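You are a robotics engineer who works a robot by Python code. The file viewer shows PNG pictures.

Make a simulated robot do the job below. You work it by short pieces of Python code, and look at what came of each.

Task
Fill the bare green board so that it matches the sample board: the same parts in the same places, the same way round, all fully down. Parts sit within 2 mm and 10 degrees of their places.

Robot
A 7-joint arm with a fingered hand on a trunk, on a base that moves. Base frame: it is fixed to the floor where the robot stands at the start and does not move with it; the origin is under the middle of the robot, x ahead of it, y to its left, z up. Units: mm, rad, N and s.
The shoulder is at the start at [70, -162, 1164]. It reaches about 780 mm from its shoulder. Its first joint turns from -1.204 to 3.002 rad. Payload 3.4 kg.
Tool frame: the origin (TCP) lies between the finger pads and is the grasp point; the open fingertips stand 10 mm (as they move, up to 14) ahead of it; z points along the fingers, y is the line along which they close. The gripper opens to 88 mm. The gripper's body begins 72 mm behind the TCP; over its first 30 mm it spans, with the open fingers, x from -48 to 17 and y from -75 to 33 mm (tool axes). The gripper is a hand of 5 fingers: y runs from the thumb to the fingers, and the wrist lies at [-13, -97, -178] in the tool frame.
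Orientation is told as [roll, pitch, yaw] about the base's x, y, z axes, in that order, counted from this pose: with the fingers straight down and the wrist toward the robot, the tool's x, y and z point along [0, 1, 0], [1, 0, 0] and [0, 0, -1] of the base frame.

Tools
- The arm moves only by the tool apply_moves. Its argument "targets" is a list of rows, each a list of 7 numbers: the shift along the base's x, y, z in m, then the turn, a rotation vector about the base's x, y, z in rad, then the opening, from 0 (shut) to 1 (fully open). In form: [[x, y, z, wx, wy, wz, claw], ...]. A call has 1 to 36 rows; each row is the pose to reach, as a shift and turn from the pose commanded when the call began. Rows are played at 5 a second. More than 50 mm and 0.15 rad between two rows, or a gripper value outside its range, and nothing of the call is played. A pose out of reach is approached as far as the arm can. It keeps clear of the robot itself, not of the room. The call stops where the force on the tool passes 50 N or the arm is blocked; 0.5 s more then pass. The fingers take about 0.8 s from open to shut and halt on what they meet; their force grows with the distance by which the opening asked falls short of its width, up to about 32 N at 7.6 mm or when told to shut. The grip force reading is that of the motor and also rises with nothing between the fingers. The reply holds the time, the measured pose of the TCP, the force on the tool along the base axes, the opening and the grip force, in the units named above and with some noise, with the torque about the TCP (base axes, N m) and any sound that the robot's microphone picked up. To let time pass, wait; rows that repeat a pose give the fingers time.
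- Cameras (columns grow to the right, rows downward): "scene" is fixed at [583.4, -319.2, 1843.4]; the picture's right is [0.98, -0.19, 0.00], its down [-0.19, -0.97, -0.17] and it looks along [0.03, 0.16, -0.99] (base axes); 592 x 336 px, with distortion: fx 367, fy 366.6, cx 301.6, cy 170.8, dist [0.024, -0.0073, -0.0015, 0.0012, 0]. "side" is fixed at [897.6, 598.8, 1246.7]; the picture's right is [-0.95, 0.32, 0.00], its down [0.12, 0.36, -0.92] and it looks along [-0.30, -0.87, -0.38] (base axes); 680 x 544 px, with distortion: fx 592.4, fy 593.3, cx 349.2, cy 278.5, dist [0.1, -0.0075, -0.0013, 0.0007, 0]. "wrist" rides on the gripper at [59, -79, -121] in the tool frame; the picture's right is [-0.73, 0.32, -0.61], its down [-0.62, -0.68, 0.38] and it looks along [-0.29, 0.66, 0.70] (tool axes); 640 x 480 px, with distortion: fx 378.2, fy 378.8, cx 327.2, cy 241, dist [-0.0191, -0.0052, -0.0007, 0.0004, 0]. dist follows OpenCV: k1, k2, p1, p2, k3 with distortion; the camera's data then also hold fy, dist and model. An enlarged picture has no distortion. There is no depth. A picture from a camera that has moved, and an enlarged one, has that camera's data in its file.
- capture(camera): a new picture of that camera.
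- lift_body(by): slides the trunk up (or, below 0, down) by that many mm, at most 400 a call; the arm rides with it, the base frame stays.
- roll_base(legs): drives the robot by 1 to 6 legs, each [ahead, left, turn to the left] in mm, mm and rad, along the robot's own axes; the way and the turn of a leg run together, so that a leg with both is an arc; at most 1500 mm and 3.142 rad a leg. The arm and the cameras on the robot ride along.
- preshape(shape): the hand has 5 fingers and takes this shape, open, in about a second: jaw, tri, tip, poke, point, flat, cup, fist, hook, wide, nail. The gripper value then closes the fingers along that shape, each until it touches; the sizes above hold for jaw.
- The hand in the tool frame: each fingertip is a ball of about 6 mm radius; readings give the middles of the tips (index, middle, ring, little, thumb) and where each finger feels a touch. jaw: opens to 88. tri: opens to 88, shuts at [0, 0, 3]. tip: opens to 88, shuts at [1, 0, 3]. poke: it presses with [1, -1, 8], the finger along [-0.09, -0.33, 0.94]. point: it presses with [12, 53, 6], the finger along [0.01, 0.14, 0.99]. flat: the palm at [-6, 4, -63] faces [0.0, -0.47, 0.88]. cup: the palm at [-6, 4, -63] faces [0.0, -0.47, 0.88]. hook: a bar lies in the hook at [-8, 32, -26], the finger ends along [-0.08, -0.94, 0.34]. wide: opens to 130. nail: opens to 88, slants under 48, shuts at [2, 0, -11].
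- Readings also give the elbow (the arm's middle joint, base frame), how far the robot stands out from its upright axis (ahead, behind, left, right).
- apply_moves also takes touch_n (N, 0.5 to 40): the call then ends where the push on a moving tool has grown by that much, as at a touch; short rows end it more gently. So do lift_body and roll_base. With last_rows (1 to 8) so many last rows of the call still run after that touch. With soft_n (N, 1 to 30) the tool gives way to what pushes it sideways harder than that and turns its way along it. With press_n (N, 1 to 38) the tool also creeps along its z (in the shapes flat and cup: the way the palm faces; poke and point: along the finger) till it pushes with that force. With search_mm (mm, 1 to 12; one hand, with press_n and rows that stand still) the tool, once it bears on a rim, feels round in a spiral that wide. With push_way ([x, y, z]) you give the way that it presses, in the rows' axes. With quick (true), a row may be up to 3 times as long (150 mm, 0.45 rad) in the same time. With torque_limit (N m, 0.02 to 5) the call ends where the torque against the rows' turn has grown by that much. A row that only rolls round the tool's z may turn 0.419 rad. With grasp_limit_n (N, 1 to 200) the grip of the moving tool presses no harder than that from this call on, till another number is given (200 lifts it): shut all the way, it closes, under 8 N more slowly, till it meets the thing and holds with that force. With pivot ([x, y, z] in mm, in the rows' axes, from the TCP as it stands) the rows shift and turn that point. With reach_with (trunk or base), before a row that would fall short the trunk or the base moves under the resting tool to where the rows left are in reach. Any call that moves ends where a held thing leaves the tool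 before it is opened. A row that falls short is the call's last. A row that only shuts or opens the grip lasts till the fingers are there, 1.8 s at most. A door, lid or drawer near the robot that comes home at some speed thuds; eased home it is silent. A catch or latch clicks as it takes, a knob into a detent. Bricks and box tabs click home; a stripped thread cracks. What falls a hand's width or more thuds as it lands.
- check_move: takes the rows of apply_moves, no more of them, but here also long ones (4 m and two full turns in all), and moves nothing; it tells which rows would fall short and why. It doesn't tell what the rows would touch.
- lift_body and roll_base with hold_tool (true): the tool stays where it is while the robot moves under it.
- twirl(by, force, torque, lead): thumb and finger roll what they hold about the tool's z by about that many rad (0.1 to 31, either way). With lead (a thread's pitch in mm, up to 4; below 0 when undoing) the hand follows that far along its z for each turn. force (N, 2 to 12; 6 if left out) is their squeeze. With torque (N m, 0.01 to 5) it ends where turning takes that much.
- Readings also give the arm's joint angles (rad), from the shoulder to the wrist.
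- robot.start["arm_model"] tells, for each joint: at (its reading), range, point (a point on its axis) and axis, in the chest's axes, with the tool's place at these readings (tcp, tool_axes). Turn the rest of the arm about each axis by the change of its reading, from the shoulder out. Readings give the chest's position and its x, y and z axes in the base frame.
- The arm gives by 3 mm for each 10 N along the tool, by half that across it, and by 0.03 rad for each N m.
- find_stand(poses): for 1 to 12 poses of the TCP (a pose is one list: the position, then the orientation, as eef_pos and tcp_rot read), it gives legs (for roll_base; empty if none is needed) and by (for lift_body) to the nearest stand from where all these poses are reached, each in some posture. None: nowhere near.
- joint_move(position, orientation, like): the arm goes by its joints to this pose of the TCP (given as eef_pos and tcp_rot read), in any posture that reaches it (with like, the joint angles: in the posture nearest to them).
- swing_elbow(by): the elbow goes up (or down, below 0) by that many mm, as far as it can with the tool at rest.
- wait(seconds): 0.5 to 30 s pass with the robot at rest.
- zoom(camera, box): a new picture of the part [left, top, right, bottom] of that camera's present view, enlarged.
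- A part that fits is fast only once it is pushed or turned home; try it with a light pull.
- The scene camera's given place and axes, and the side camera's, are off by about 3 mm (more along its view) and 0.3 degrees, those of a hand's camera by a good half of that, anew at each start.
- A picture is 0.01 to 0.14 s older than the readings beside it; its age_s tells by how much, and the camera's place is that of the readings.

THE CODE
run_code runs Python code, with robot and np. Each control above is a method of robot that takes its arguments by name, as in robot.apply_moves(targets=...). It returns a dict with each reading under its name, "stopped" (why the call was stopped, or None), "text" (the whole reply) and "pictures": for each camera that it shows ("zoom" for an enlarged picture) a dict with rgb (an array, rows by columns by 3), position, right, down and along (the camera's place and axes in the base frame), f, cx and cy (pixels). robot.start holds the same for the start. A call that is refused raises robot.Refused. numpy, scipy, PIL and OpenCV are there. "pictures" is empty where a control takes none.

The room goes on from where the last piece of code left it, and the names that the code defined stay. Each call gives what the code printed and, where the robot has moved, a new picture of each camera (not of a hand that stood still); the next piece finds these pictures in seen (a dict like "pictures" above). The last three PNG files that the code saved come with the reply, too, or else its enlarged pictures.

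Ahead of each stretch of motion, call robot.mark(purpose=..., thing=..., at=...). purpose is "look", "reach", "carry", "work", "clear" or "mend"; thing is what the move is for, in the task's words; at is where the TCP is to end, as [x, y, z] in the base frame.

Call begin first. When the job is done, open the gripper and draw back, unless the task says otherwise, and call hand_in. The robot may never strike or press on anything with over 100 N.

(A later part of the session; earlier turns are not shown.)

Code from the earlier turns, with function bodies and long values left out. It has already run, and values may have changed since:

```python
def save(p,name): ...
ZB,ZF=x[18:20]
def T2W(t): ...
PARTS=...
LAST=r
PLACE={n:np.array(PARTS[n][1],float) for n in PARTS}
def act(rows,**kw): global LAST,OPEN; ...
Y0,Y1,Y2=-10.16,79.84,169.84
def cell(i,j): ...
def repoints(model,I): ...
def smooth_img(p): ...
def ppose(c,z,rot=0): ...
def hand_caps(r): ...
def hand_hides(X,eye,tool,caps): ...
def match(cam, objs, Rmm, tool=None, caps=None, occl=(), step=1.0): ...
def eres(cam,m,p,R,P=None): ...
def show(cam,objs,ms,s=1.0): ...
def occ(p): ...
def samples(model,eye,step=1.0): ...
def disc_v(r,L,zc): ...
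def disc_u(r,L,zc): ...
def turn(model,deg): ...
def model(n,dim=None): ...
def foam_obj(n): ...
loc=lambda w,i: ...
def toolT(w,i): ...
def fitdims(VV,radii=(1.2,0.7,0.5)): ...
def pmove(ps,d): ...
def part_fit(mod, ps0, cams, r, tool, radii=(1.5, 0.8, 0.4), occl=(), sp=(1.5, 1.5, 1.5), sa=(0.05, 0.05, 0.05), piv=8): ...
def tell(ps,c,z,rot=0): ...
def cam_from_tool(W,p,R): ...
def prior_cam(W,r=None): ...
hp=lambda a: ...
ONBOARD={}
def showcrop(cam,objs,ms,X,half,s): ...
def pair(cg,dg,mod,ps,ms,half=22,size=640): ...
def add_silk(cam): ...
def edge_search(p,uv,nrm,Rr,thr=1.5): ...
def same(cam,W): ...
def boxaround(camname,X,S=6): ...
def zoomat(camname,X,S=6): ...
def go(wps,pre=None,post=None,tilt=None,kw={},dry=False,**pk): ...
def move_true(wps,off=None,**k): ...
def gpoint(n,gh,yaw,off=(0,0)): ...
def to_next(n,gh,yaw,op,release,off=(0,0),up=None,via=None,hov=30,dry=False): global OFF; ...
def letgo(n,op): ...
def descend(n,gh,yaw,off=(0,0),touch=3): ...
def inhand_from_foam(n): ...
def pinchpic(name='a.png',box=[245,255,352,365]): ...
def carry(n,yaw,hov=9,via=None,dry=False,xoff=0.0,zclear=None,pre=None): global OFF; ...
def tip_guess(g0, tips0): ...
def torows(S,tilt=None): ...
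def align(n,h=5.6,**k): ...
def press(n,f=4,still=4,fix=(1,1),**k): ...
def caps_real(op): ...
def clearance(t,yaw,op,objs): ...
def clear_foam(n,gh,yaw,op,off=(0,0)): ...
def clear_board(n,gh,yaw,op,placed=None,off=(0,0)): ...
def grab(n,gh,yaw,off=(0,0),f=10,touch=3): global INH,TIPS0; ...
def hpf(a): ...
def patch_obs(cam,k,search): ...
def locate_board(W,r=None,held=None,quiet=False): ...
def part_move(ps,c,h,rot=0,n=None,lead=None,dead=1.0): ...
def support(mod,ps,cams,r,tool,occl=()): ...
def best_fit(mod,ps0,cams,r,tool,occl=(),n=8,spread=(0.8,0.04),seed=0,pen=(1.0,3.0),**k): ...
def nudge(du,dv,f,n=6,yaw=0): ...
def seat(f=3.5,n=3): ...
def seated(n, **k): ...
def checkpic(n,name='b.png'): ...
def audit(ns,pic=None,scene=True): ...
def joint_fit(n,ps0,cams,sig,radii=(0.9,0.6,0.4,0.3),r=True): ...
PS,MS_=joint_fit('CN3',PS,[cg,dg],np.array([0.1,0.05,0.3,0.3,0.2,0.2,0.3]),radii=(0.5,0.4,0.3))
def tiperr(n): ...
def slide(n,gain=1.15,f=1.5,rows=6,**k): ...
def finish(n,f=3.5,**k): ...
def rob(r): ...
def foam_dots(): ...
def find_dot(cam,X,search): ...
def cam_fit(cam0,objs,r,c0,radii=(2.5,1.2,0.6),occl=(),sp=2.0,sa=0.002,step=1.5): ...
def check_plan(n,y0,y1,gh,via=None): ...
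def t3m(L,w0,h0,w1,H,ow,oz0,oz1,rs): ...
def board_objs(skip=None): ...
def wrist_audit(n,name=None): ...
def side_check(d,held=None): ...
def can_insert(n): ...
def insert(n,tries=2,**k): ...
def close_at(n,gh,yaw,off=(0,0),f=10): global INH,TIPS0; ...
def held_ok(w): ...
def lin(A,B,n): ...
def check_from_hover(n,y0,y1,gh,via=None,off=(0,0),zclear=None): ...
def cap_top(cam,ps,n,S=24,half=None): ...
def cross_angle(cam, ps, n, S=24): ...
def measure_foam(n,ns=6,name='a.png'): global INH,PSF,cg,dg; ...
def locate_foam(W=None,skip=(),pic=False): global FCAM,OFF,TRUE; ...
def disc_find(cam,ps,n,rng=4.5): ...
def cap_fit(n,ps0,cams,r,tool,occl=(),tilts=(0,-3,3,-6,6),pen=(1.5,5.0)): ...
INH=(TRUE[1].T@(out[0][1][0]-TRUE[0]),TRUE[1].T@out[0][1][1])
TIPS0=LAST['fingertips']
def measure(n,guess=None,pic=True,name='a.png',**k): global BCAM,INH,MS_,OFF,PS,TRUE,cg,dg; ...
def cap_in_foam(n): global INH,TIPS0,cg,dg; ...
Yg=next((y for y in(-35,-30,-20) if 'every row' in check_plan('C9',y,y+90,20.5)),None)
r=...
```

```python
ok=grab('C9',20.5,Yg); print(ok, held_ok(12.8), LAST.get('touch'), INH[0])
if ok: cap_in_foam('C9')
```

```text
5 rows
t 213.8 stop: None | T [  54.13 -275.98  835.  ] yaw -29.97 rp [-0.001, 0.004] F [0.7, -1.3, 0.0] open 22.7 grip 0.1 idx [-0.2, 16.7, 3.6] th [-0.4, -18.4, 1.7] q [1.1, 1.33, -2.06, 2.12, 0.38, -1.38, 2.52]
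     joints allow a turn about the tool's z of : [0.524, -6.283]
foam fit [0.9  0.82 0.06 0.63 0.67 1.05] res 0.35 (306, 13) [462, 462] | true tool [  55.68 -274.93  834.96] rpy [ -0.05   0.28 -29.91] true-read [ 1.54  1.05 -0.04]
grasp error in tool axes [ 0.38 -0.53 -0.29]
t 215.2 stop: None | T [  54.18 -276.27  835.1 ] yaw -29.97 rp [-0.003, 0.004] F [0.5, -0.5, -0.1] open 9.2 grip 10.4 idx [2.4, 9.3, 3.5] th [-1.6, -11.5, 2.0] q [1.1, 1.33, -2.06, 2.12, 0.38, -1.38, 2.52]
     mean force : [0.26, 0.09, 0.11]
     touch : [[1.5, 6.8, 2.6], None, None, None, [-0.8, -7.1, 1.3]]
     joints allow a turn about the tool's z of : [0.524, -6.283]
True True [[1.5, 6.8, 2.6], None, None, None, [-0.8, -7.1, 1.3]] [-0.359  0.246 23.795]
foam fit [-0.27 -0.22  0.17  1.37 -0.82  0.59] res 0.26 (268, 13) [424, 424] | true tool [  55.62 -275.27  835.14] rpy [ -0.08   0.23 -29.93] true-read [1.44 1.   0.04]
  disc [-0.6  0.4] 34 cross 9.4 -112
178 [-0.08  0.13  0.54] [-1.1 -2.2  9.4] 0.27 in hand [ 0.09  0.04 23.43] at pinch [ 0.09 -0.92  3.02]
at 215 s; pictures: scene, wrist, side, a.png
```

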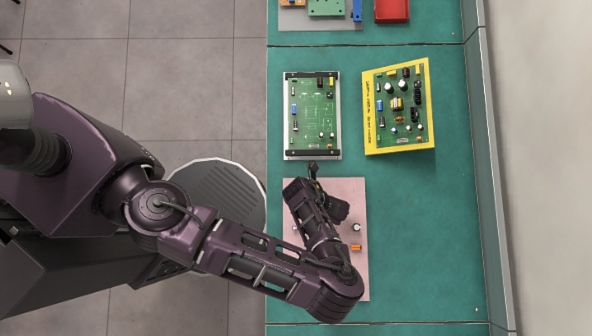

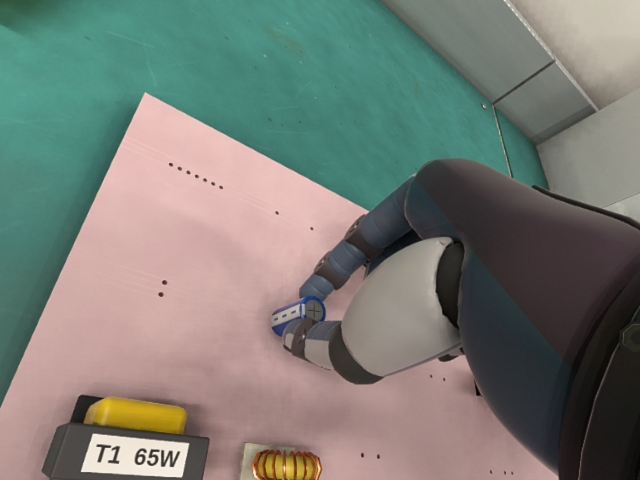

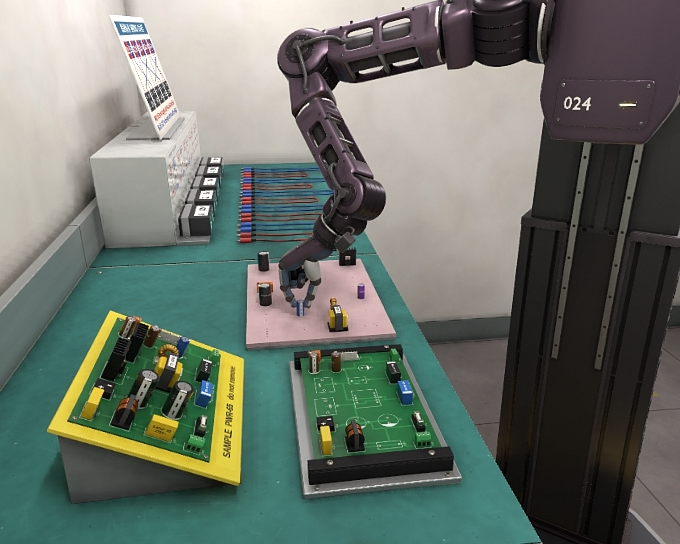

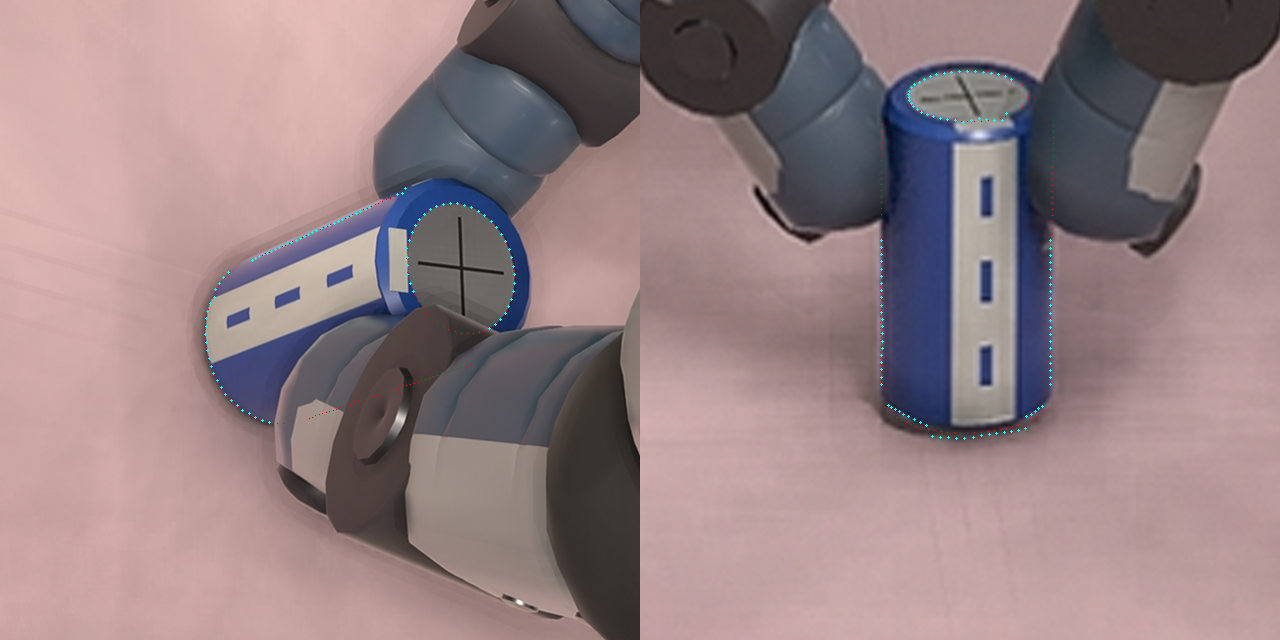

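```python
r=carry('C9',53,hov=8.5)
if r: measure('C9',tip_guess(INH,TIPS0)); print(tiperr('C9'))
```

```text
16 rows
t 219.0 stop: None | T [-15.73 -72.1  858.4 ] yaw 53.0 rp [0.005, -0.007] F [0.8, 0.0, -0.7] open 9.3 grip 10.0 idx [1.4, 9.7, 2.6] th [1.2, -10.1, 1.9] q [1.29, 1.07, -2.12, 2.07, 0.17, -0.77, 1.54]
     touch : [[2.4, 6.3, 2.5], None, None, None, [1.1, -5.7, 1.9]]
     joints allow a turn about the tool's z of : [0.698, -0.698]
board fit 15 + 46 res 0.02 | true tool [-15.52 -70.08 856.99] rpy [ 0.14 -0.35 53.1 ] true-read [ 0.21  2.02 -1.41]
  disc [-0.6  0.9] 58 cross 5.8 -145
  fit 140 off [-1.46  1.57  9.64] deg [ 1.7  0.9 -2.2] res 0.49
  fit 139 off [-1.29  1.64  9.67] deg [ 1.9  0.5 -2.2] res 0.49
  fit 138 off [-1.28  1.64  9.67] deg [ 1.9  0.5 -2.2] res 0.46
  in hand [ 2.06 -0.93 22.72] at pinch [ 1.57 -1.18  3.01]
(array([-1.529,  1.692]), np.float64(9.640915921866053), np.float64(-2.188510490372146))
at 219 s; pictures: scene, wrist, side, a.png
```

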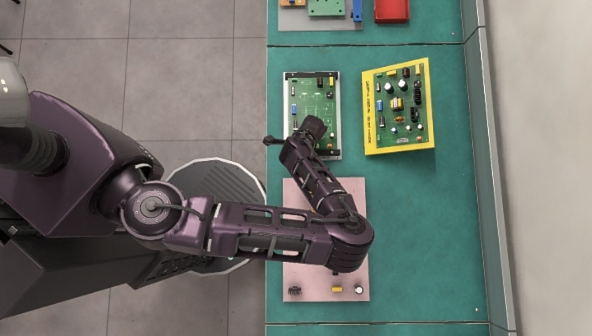

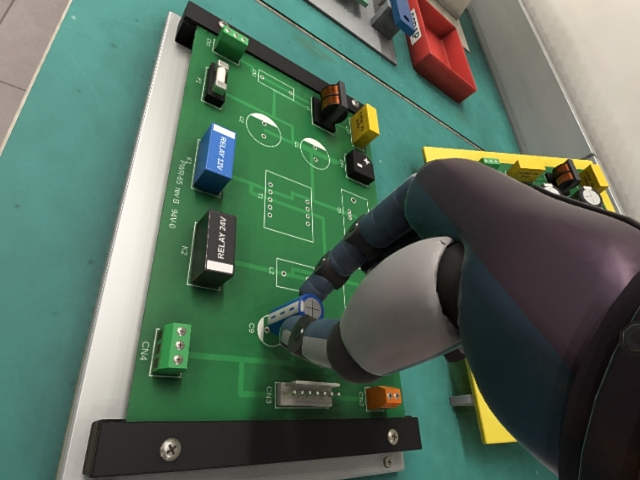

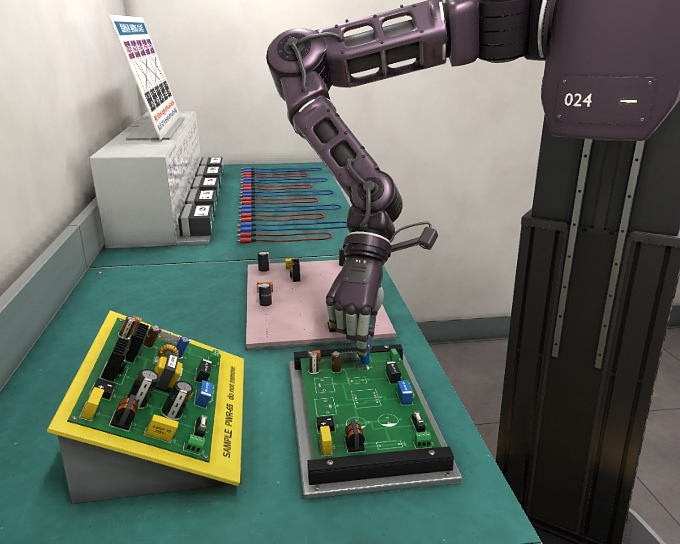

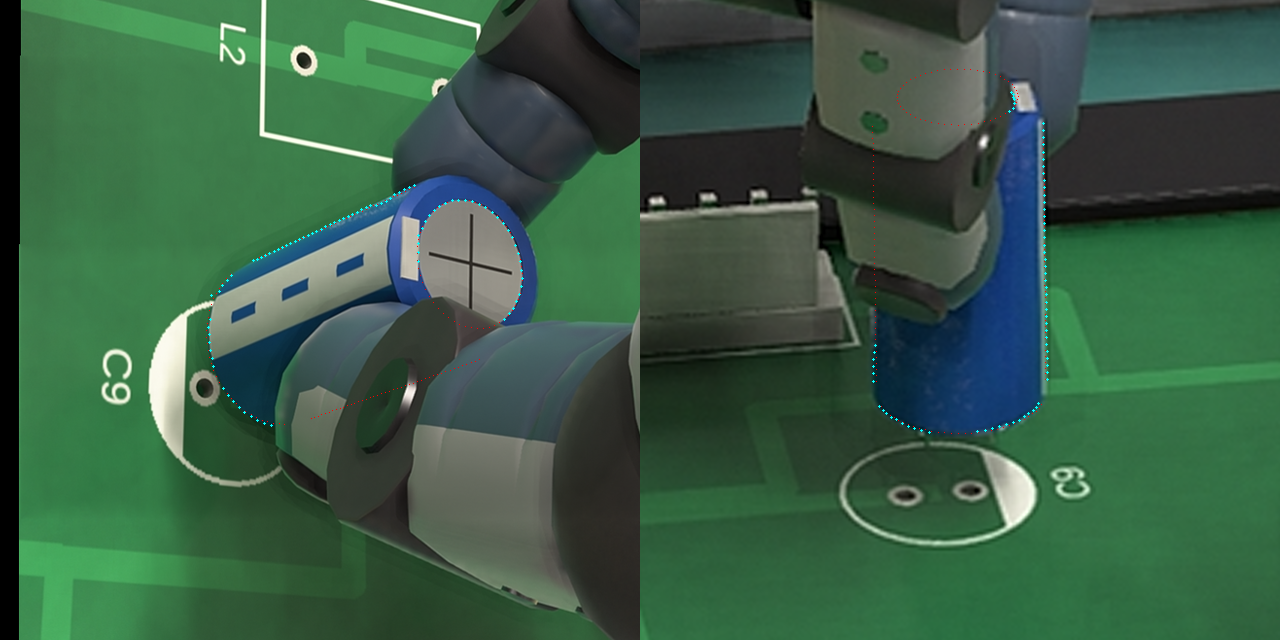

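```python
if can_insert('C9'): print(insert('C9'), tiperr('C9'))
```

```text
t 219.7 stop: None | T [-13.72 -72.56 853.2 ] yaw 55.06 rp [-0.024, 0.016] F [0.2, -0.5, 0.6] open 9.3 grip 10.1 idx [1.4, 9.7, 2.6] th [1.2, -10.1, 1.9] q [1.3, 1.06, -2.13, 2.05, 0.2, -0.76, 1.49]
     touch : [[2.7, 5.8, 3.0], None, None, None, [1.0, -7.0, 1.7]]
     joints allow a turn about the tool's z of : [0.698, -0.698]
board fit 15 + 45 res 0.02 | true tool [-13.86 -71.49 852.29] rpy [-1.44  0.89 55.22] true-read [-0.14  1.07 -0.91]
  disc [0.1 0.1] 60 cross -0.0 -149
  fit 125 off [ 0.44 -0.72  5.21] deg [-0.1 -0.2 -0.1] res 0.56
  fit 124 off [ 0.43 -0.72  5.17] deg [-0.1 -0.1 -0.1] res 0.52
  fit 124 off [ 0.44 -0.71  5.17] deg [-0.1 -0.1 -0.1] res 0.54
  in hand [ 2.13 -1.06 22.43] at pinch [ 1.72 -1.37  3.01]
t 221.3 stop: None | T [-15.77 -72.42 849.1 ] yaw 55.06 rp [-0.024, 0.014] F [0.7, 0.3, 0.7] open 9.3 grip 10.1 idx [1.4, 9.7, 2.6] th [2.6, -10.0, 1.3] q [1.29, 1.05, -2.13, 2.05, 0.19, -0.76, 1.5]
     mean force : [-0.1, 0.1, -0.15]
     touch : [[1.9, 5.9, 2.5], None, None, None, [0.8, -5.2, 1.7]]
     joints allow a turn about the tool's z of : [0.698, -0.698]
board fit 15 + 44 res 0.02 | true tool [-14.9  -71.05 848.91] rpy [-1.43  0.86 55.19] true-read [ 0.87  1.37 -0.19]
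  disc [0.1 0.1] 57 cross -0.0 -144
  fit 124 off [-0.61 -0.17  1.69] deg [-0.   0.  -0.1] res 0.27
  fit 124 off [-0.62 -0.17  1.69] deg [-0.   0.  -0.1] res 0.3
  fit 124 off [-0.62 -0.17  1.68] deg [-0.   0.1 -0.1] res 0.26
  in hand [ 2.18 -0.97 22.56] at pinch [ 1.68 -1.26  3.01]
t 222.1 stop: None | T [-15.72 -72.71 848.1 ] yaw 55.06 rp [-0.024, 0.014] F [0.4, -1.2, 2.5] open 9.1 grip 10.1 idx [1.4, 9.7, 2.6] th [1.3, -10.2, 2.6] q [1.28, 1.05, -2.13, 2.04, 0.18, -0.76, 1.5]
     mean force : [0.13, -0.34, 1.27]
     touch : [[1.4, 6.2, 3.5], None, None, None, [0.8, -5.9, 1.9]]
     joints allow a turn about the tool's z of : [0.698, -0.698]
board fit 15 + 44 res 0.02 | true tool [-15.15 -70.7  847.52] rpy [-1.41  0.8  55.18] true-read [ 0.57  2.01 -0.58]
  disc [ 0.3 -0.3] 59 cross 0.0 -149
  fit 104 off [-0.74  0.37  0.64] deg [ 0.5  0.1 -0.1] res 0.19
  fit 102 off [-0.53  0.55  0.85] deg [ 1.1 -0.8 -0.1] res 0.47
  fit 101 off [-0.72  0.41  0.56] deg [ 0.5  0.2 -0.1] res 0.24
  in hand [ 2.12 -0.77 22.22] at pinch [ 1.56 -1.18  3.01]
True (array([-0.741,  0.407]), np.float64(0.640484324707927), np.float64(-0.10253642994552783))
at 222 s; pictures: scene, wrist, side, a.png
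```

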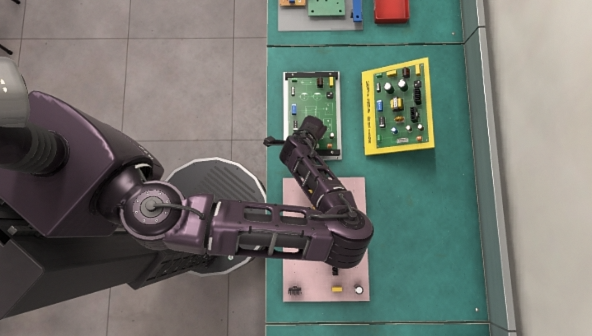

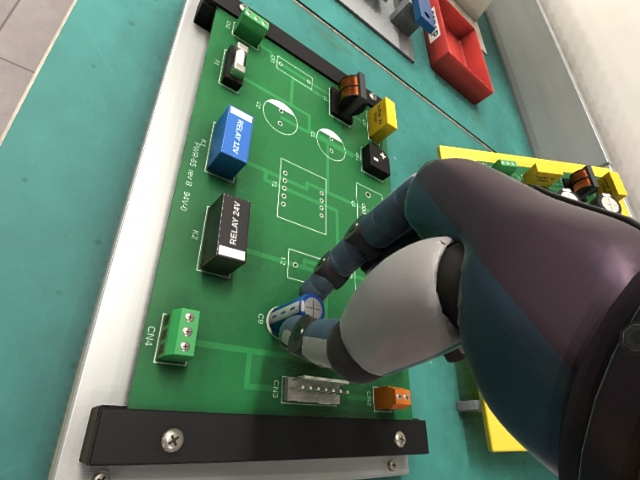

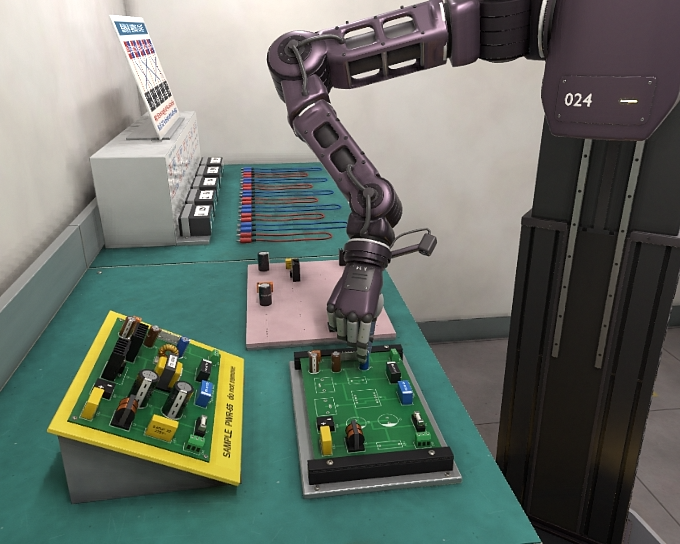

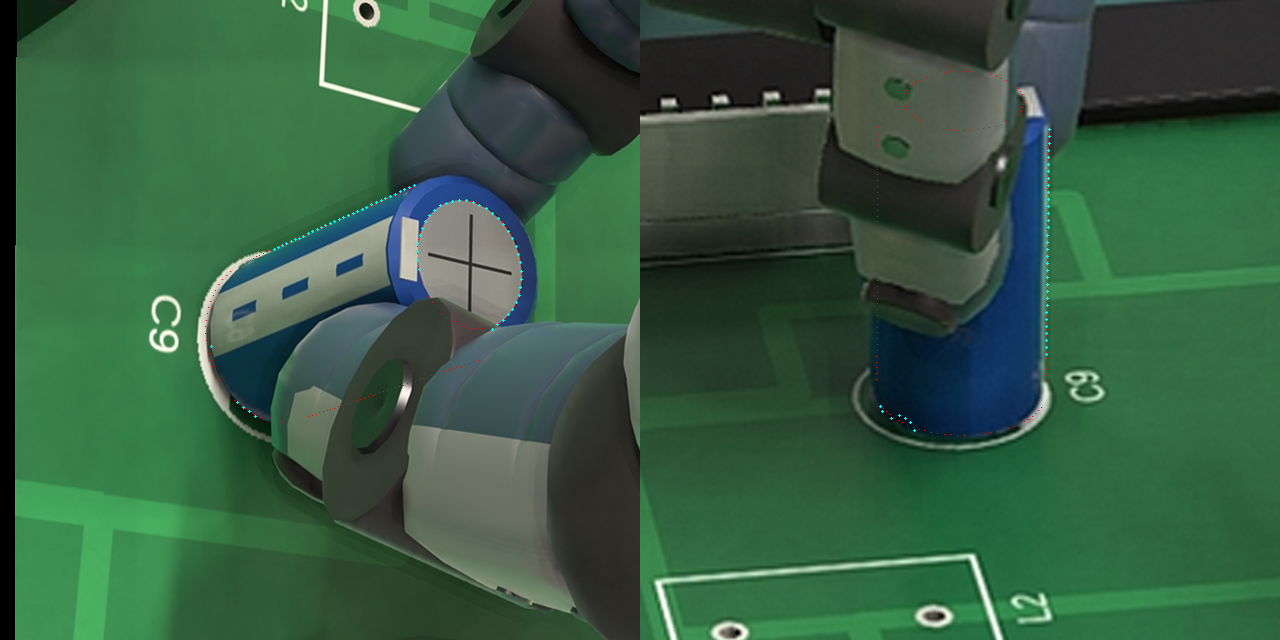

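```python
placed=list(ONBOARD)+['C9']
for y0,y1 in[(Y0,Y1),(Y2,Y1),(Y1,Y0),(Y1,Y2)]: print('L2',y0,y1,check_plan('L2',y0,y1,20)[:120])
for y in(Y0,Y1,Y2): print(y,'foam',clear_foam('L2',20,y,24 if y!=Y1 else 33),'board',clear_board('L2',20,y,20 if y==Y1 else 29,placed=placed), clear_board('L2',20,y,20 if y==Y1 else 29,placed=placed+['T1']))
for y in(Y0,Y1,Y2): print('T1',y,check_plan('T1',y,y,21)[:120],'foam',clear_foam('T1',21,y,41 if y!=Y1 else 46),'board',clear_board('T1',21,y,37 if y!=Y1 else 43,placed=placed), clear_board('T1',21,y,37 if y!=Y1 else 43,placed=placed+['L2']))
print(model('L2'))
Z=zoomat('scene',T2W([*cell(1,1),ZF+12])); save(Z['rgb'],'a.png')
```

```text
L2 -10.16 79.84 every row is in reach
fingertips at the last pose, as now be
L2 169.84 79.84 every row is in reach
fingertips at the last pose, as now be
L2 79.84 -10.16 every row is in reach
fingertips at the last pose, as now be
L2 79.84 169.84 every row is in reach
fingertips at the last pose, as now be
-10.16 foam [(31.0, 'T1'), (47.3, 'CP'), (79.1, 'C2')] board [(12.7, 'K2'), (17.3, 'C8'), (17.3, 'C9')] [(12.7, 'K2'), (17.3, 'C8'), (17.3, 'C9')]
79.84 foam [(-0.7, 'T1'), (47.2, 'CP'), (90.4, 'C2')] board [(3.1, 'C9'), (11.6, 'C8'), (26.1, 'CN3')] [(-7.6, 'T1'), (3.1, 'C9'), (11.6, 'C8')]
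169.84 foam [(24.1, 'T1'), (45.4, 'CP'), (74.6, 'C2')] board [(12.7, 'K2'), (16.4, 'C8'), (17.5, 'C9')] [(12.7, 'K2'), (15.4, 'T1'), (16.4, 'C8')]
T1 -10.16 row 3, 5, 6 (row 3: joint 3, 6 at its end (1 is at the shoulder); short by 18.0 mm and 0.14 rad; another posture of the  foam [(30.3, 'L2'), (96.5, 'CP'), (103.4, 'C2')] board [(10.0, 'K1'), (23.5, 'K2'), (40.8, 'BR1')] [(10.0, 'K1'), (23.5, 'K2'), (24.3, 'L2')]
T1 79.84 every row is in reach
fingertips at the last pose, as now be foam [(3.4, 'L2'), (79.6, 'CP'), (110.0, 'C2')] board [(27.7, 'C9'), (30.8, 'K2'), (35.1, 'C8')] [(-0.9, 'L2'), (27.7, 'C9'), (30.8, 'K2')]
T1 169.84 every row is in reach
fingertips at the last pose, as now be foam [(39.7, 'L2'), (94.2, 'CP'), (111.7, 'C2')] board [(11.3, 'K1'), (23.7, 'K2'), (40.4, 'BR1')] [(11.3, 'K1'), (23.7, 'K2'), (30.4, 'L2')]
[('P', array([[ -7.022, -10.981,   0.   ],
       [  7.022, -10.981,   0.   ],
       [  7.022,  10.981,   0.   ],
       [ -7.022,  10.981,   0.   ],
       [ -7.022, -10.981,   2.175],
       [  7.022, -10.981,   2.175],
       [  7.022,  10.981,   2.175],
       [ -7.022,  10.981,   2.175]])), ('O', array([[ -5.5  ,  12.3  ,  14.5  ],
       [ -5.5  ,  10.652,  20.65 ],
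       [ -5.5  ,   6.15 ,  25.152],
       [ -5.5  ,   0.   ,  26.8  ],
       [ -5.5  ,  -6.15 ,  25.152],
       [ -5.5  , -10.652,  20.65 ],
       [ -5.5  , -12.3  ,  14.5  ],
       [ -5.5  , -10.652,   8.35 ],
       [ -5.5  ,  -6.15 ,   3.848],
       [ -5.5  ,  -0.   ,   2.2  ],
       [ -5.5  ,   6.15 ,   3.848],
       [ -5.5  ,  10.652,   8.35 ],
       [  5.5  ,  12.3  ,  14.5  ],
       [  5.5  ,  10.652,  20.65 ],
       [  5.5  ,   6.15 ,  25.152],
       [  5.5  ,   0.   ,  26.8  ],
       [  5.5  ,  -6.15 ,  25.152],
       [  5.5  , -10.652,  20.65 ],
       [  5.5  , -12.3  ,  14.5  ],
       [  5.5  , -10.652,   8.35 ],
       [  5.5  ,  -6.15 ,   3.848],
       [  5.5  ,  -0.   ,   2.2  ],
       [  5.5  ,   6.15 ,   3.848],
       [  5.5  ,  10.652,   8.35 ]]))]
at 222 s; pictures: scene, wrist, side, a.png
```

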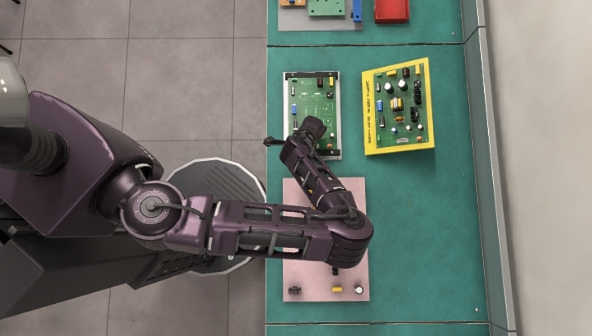

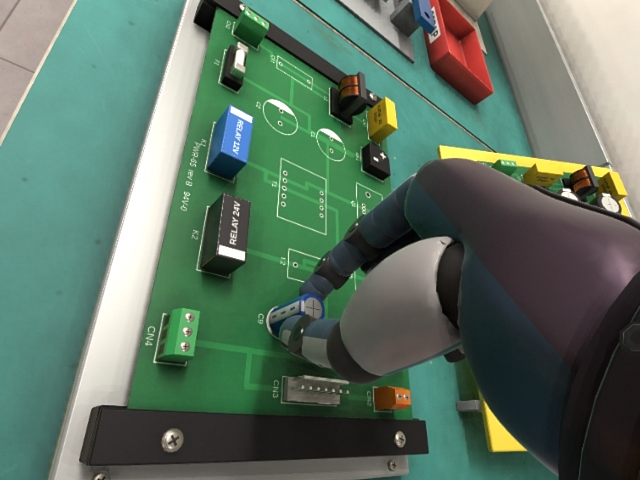

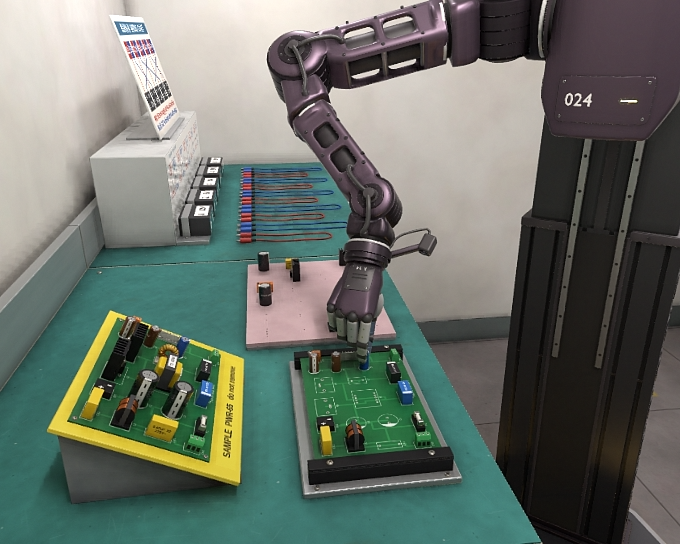

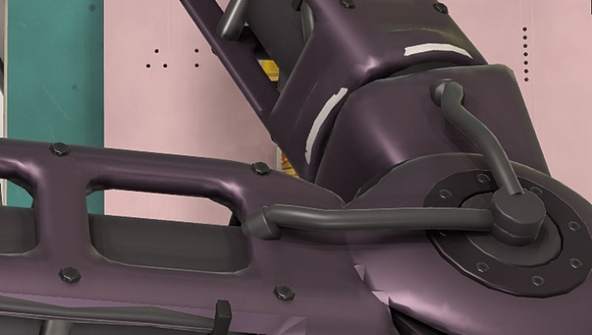

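```python
print(clear_board('L2',22,Y1,19,placed=placed))
if 'every row' in check_plan('L2',Y0,Y1,22):
    letgo('C9',19)
    r=to_next('L2',22,Y0,25,19)
    if r: print(check_from_hover('L2',Y0,Y1,22))
```

```text
[(4.0, 'C9'), (12.6, 'C8'), (27.5, 'CN3')]
t 223.5 stop: None | T [-16.56 -71.44 846.5 ] yaw 55.06 rp [-0.024, 0.014] F [0.0, -0.5, -0.8] open 18.8 grip 0.1 idx [1.6, 16.0, 4.4] th [-0.2, -16.3, 2.1] q [1.28, 1.04, -2.13, 2.04, 0.18, -0.76, 1.5]
     mean force : [0.16, -0.07, 1.04]
     joints allow a turn about the tool's z of : [0.698, -0.698]
13 rows
t 226.7 stop: None | T [  -1.35 -279.32  867.9 ] yaw -9.97 rp [0.002, 0.002] F [-0.3, -0.1, 0.1] open 23.4 grip 0.1 idx [-0.3, 18.2, 3.9] th [0.3, -18.2, 1.7] q [1.0, 1.45, -2.06, 2.38, 0.08, -1.39, 2.34]
     joints allow a turn about the tool's z of : [0.0, -1.396]
foam fit [ 1.66 -0.81 -0.03 -2.58 -0.5   0.2 ] res 0.25 (398, 22) [662, 662] | true tool [   1.85 -278.1   866.88] rpy [-0.03  0.06 -9.96] true-read [ 3.2   1.22 -1.02]
(19, 'every row is in reach\nfingerti')
at 227 s; pictures: scene, wrist, side, f.png
```

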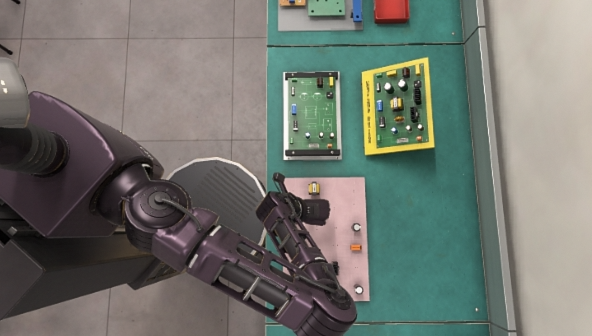

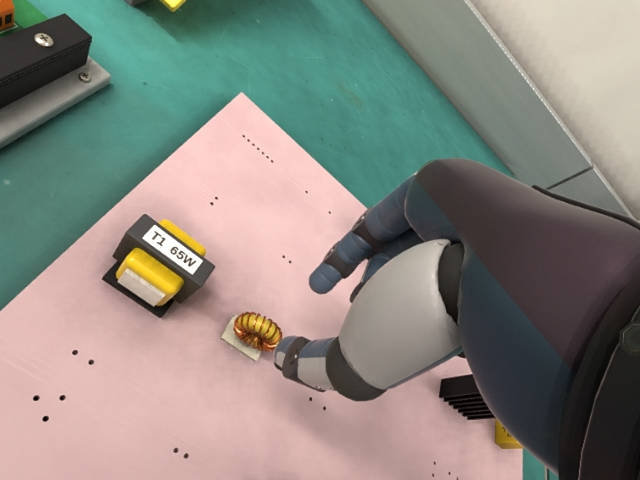

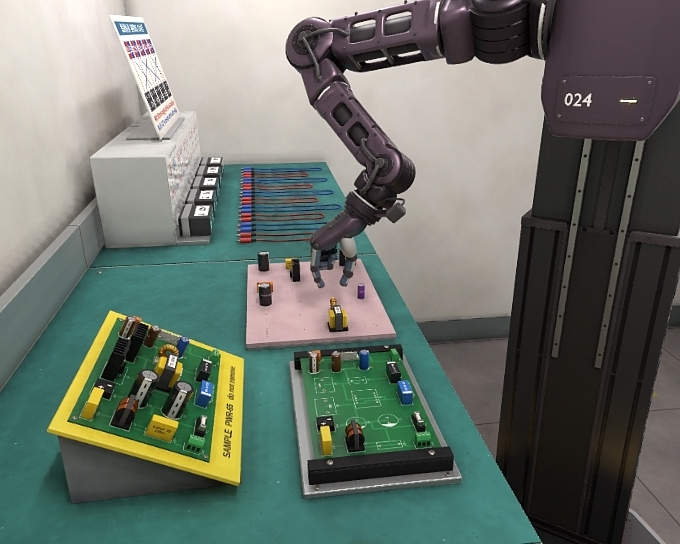

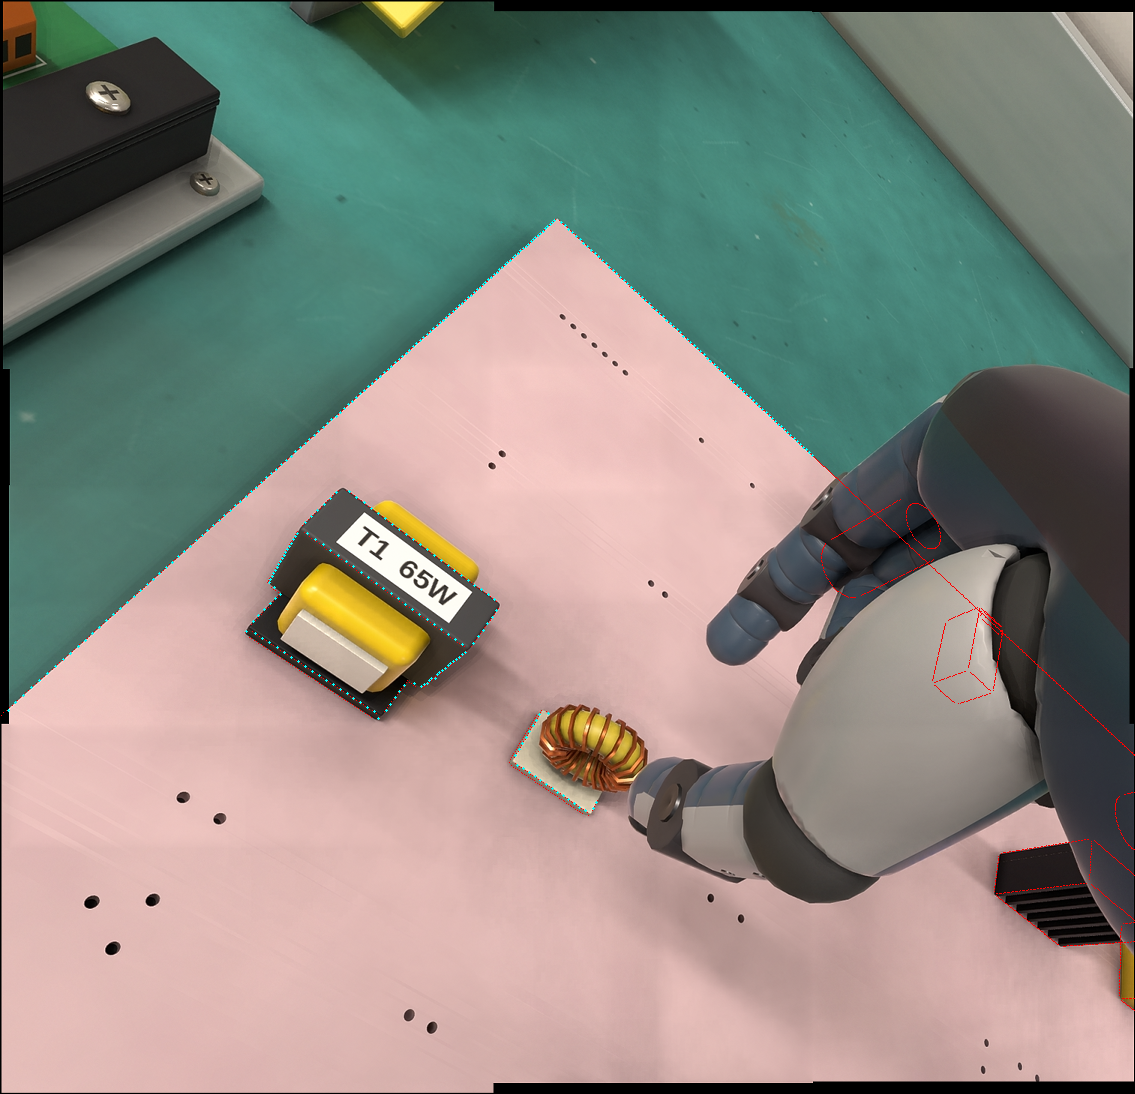

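```python
ok=grab('L2',22,Y0); print(ok, LAST.get('touch'), INH[0])
```

```text
5 rows
t 228.6 stop: None | T [  -1.5 -276.2  838.3] yaw -10.03 rp [-0.006, 0.003] F [0.6, 0.2, -0.5] open 23.4 grip 0.0 idx [-0.3, 18.2, 3.9] th [0.3, -18.2, 1.7] q [0.94, 1.36, -2.07, 2.28, 0.05, -1.38, 2.41]
     joints allow a turn about the tool's z of : [0.0, -5.236]
foam fit [-2.17  0.04 -0.93 -1.42 -0.45  1.94] res 0.31 (382, 19) [610, 610] | true tool [  -0.25 -275.33  836.49] rpy [-0.42  0.13 -9.92] true-read [ 1.25  0.87 -1.81]
grasp error in tool axes [ 0.   -0.32 -0.33]
t 230.3 stop: None | T [  -1.64 -277.14  836.5 ] yaw -10.2 rp [-0.009, 0.001] F [0.8, -0.6, -0.3] open 5.0 grip 9.7 idx [5.3, 6.6, 3.6] th [2.0, -10.4, 2.0] q [0.93, 1.36, -2.07, 2.28, 0.05, -1.39, 2.42]
     mean force : [0.67, -0.95, 0.46]
     touch : [[5.5, 2.6, 4.6], None, None, None, [1.5, -7.0, 1.4]]
     joints allow a turn about the tool's z of : [0.0, -5.236]
True [[5.5, 2.6, 4.6], None, None, None, [1.5, -7.0, 1.4]] [ 0.184 -0.022 25.329]
at 230 s; pictures: scene, wrist, side, a.png
```

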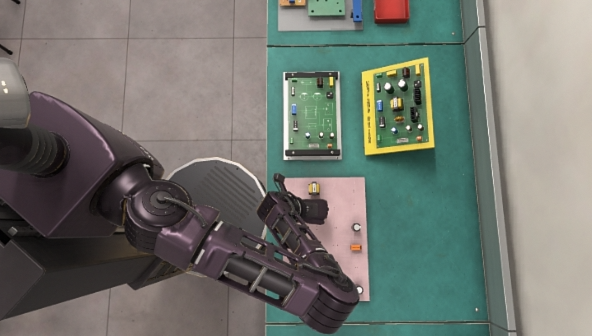

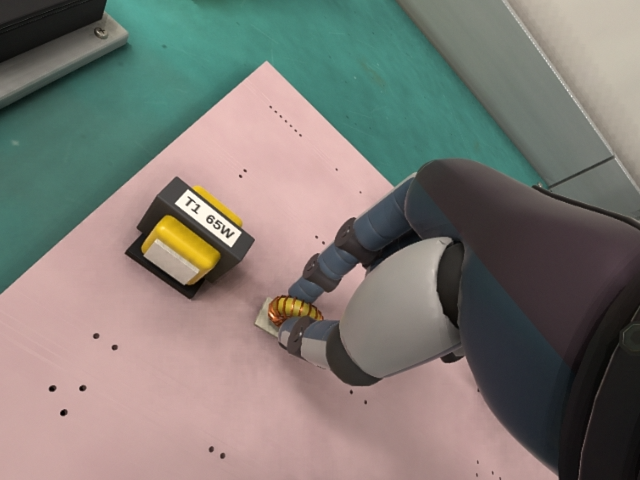

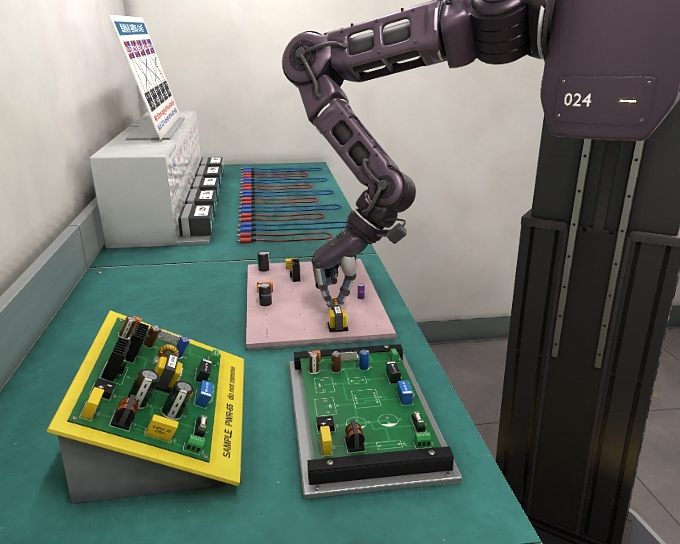

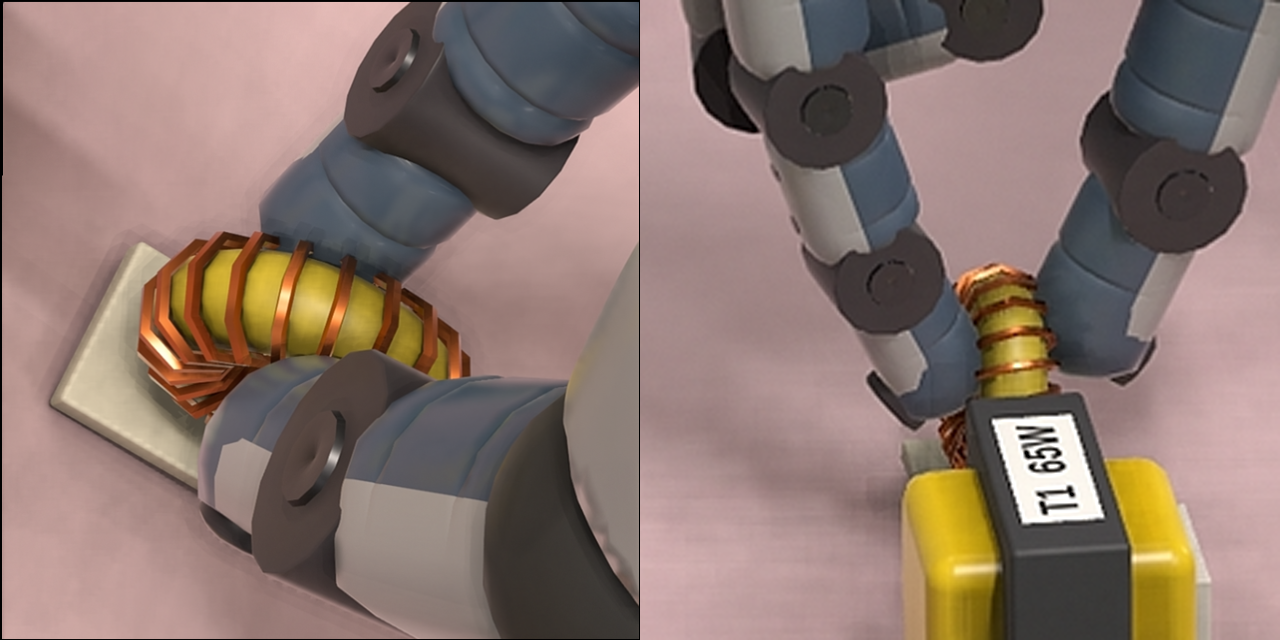

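```python
locate_foam(skip=('L2',)); g=measure_foam('L2',name='b.png'); INH=g; TIPS0=LAST['fingertips']
```

```text
foam fit [ 0.44  0.22  1.42 -0.35 -1.32  1.35] res 0.31 (369, 19) [597, 597] | true tool [   0.25 -275.88  836.23] rpy [ -0.52  -0.02 -10.12] true-read [ 1.89  1.26 -0.27]
  fit 66 off [-0.61  0.34  1.18] deg [-4.6 -0.8  2.1] res 0.13
  fit 65 off [ 0.6  -0.03 -0.25] deg [-3.4 -5.6  3.2] res 0.33
  in hand [ 1.1  -1.2  23.88] at pinch height [ 2.59 -1.53  3.06]
at 230 s; pictures: b.png
```

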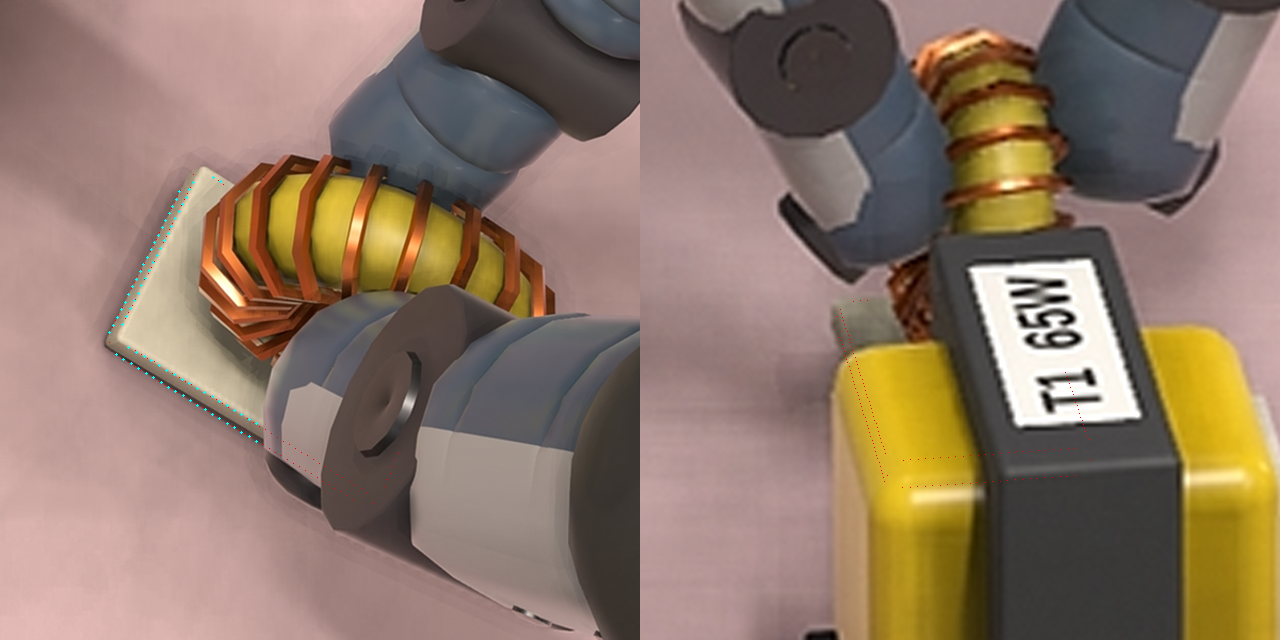

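```python
INH=inhand_from_foam('L2'); INH=(INH[0]+[0.3,-0.4,-0.4],INH[1])
r=carry('L2',Y1,hov=9.0)
if r: measure('L2',tip_guess(INH,TIPS0),ns=16,spread=(1.0,0.06),pen=(2,7)); print(tiperr('L2'))
```

```text
17 rows
t 234.2 stop: None | T [ -1.88 -38.84 859.  ] yaw 79.76 rp [0.006, 0.0] F [-0.5, 0.8, 0.0] open 4.4 grip 9.9 idx [0.8, 6.0, 3.1] th [0.5, -10.9, 1.6] q [1.38, 1.02, -2.13, 1.84, 0.69, -0.33, 0.74]
     touch : [[1.5, 3.3, 4.6], None, None, None, [1.4, -7.4, 2.0]]
     joints allow a turn about the tool's z of : [2.443, -0.175]
board fit 8 + 37 res 0.03 | true tool [ -1.83 -37.78 858.17] rpy [ 0.26  0.03 79.75] true-read [ 0.05  1.06 -0.83]
  fit 141 off [1.28 0.86 9.44] deg [ 0.8 -1.7 -3.1] res 0.32
  fit 117 off [1.52 1.96 9.76] deg [ 5.6 -2.8 -4.5] res 0.65
  in hand [-0.92 -2.74 24.1 ] sd [0.035 0.037 0.055 0.013 0.005 0.004]
(array([1.406, 0.914]), np.float64(9.442455711945968), np.float64(-3.1256643119222645))
at 234 s; pictures: scene, wrist, side, a.png
```

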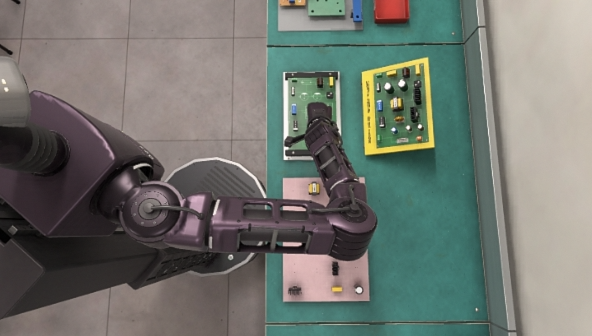

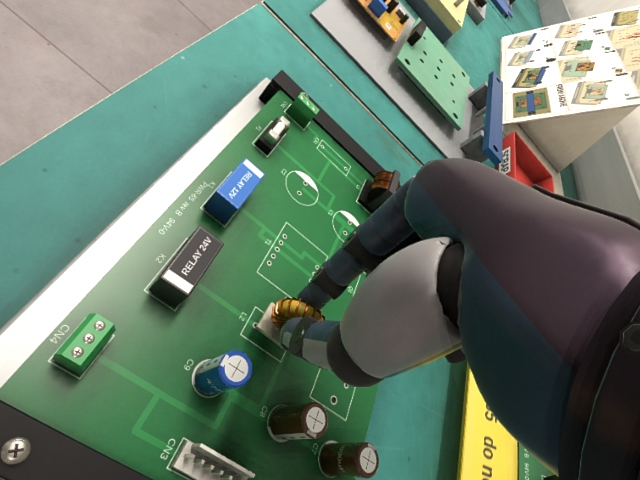

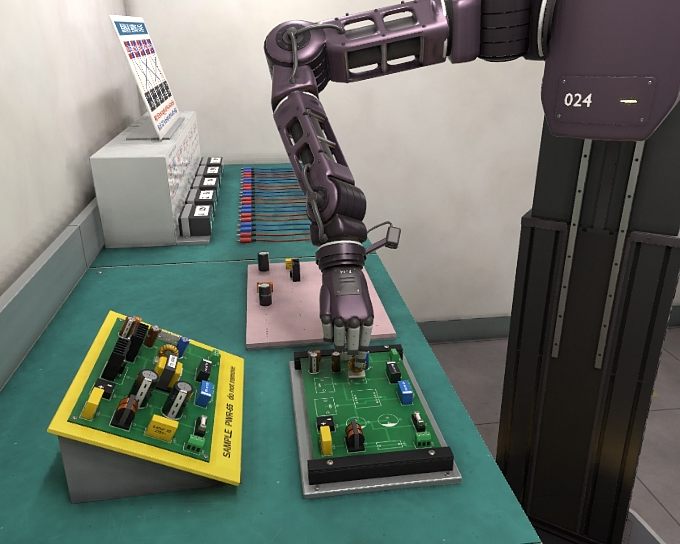

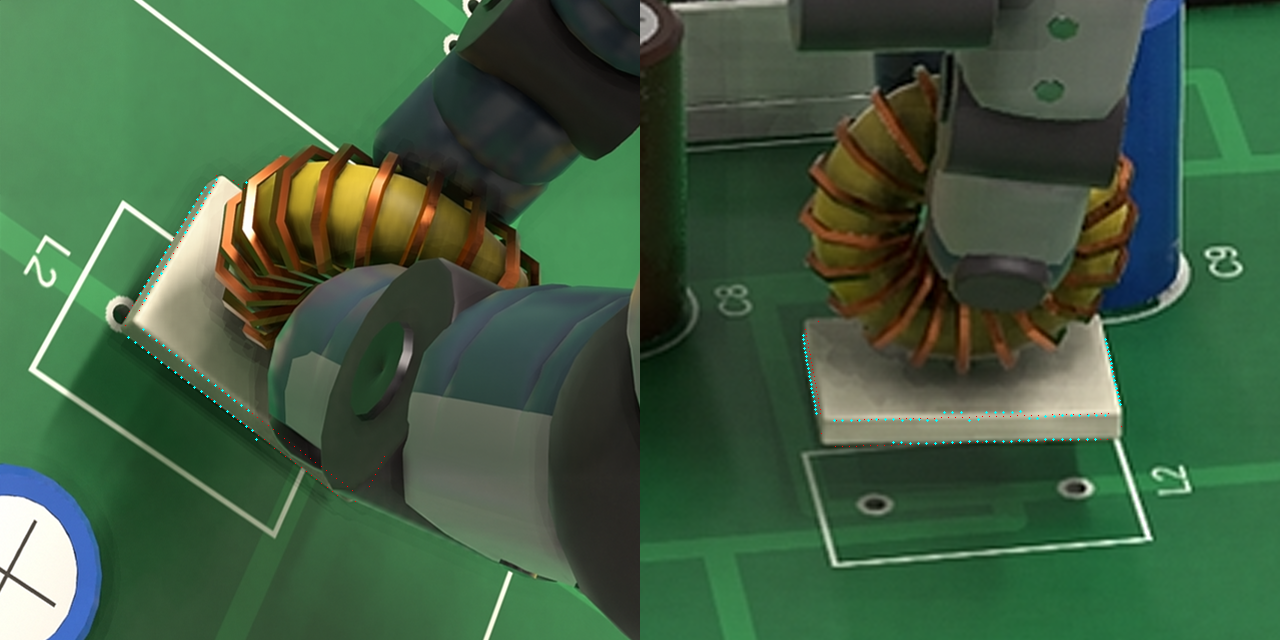

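```python
if can_insert('L2'):
    act(part_move(PS,PLACE['L2'],5.1,PARTS['L2'][2])); measure('L2',ns=10,pen=(1,4)); print(tiperr('L2'))
```

```text
t 235.1 stop: None | T [ -2.82 -39.82 855.8 ] yaw 83.08 rp [0.031, 0.006] F [-0.4, -0.5, 0.3] open 4.4 grip 9.8 idx [0.8, 6.0, 3.1] th [0.5, -10.9, 1.6] q [1.47, 0.97, -2.27, 1.78, 0.82, -0.22, 0.64]
     touch : [[0.0, 2.8, 3.5], None, None, None, [1.7, -7.8, 2.3]]
     joints allow a turn about the tool's z of : [1.222, 0.0]
board fit 8 + 34 res 0.03 | true tool [ -1.68 -38.72 854.35] rpy [ 1.71  0.36 83.2 ] true-read [ 1.14  1.1  -1.45]
  fit 151 off [ 0.96 -0.37  5.81] deg [-0.7 -0.8  0.3] res 0.31
  fit 150 off [ 0.95 -0.39  5.8 ] deg [-1.  -0.6  0.3] res 0.34
  in hand [-0.87 -2.91 23.92] sd [0.032 0.031 0.037 0.008 0.006 0.004]
(array([ 1.017, -0.424]), np.float64(5.811174468347531), np.float64(0.28283347199825676))
at 235 s; pictures: scene, wrist, side, a.png
```

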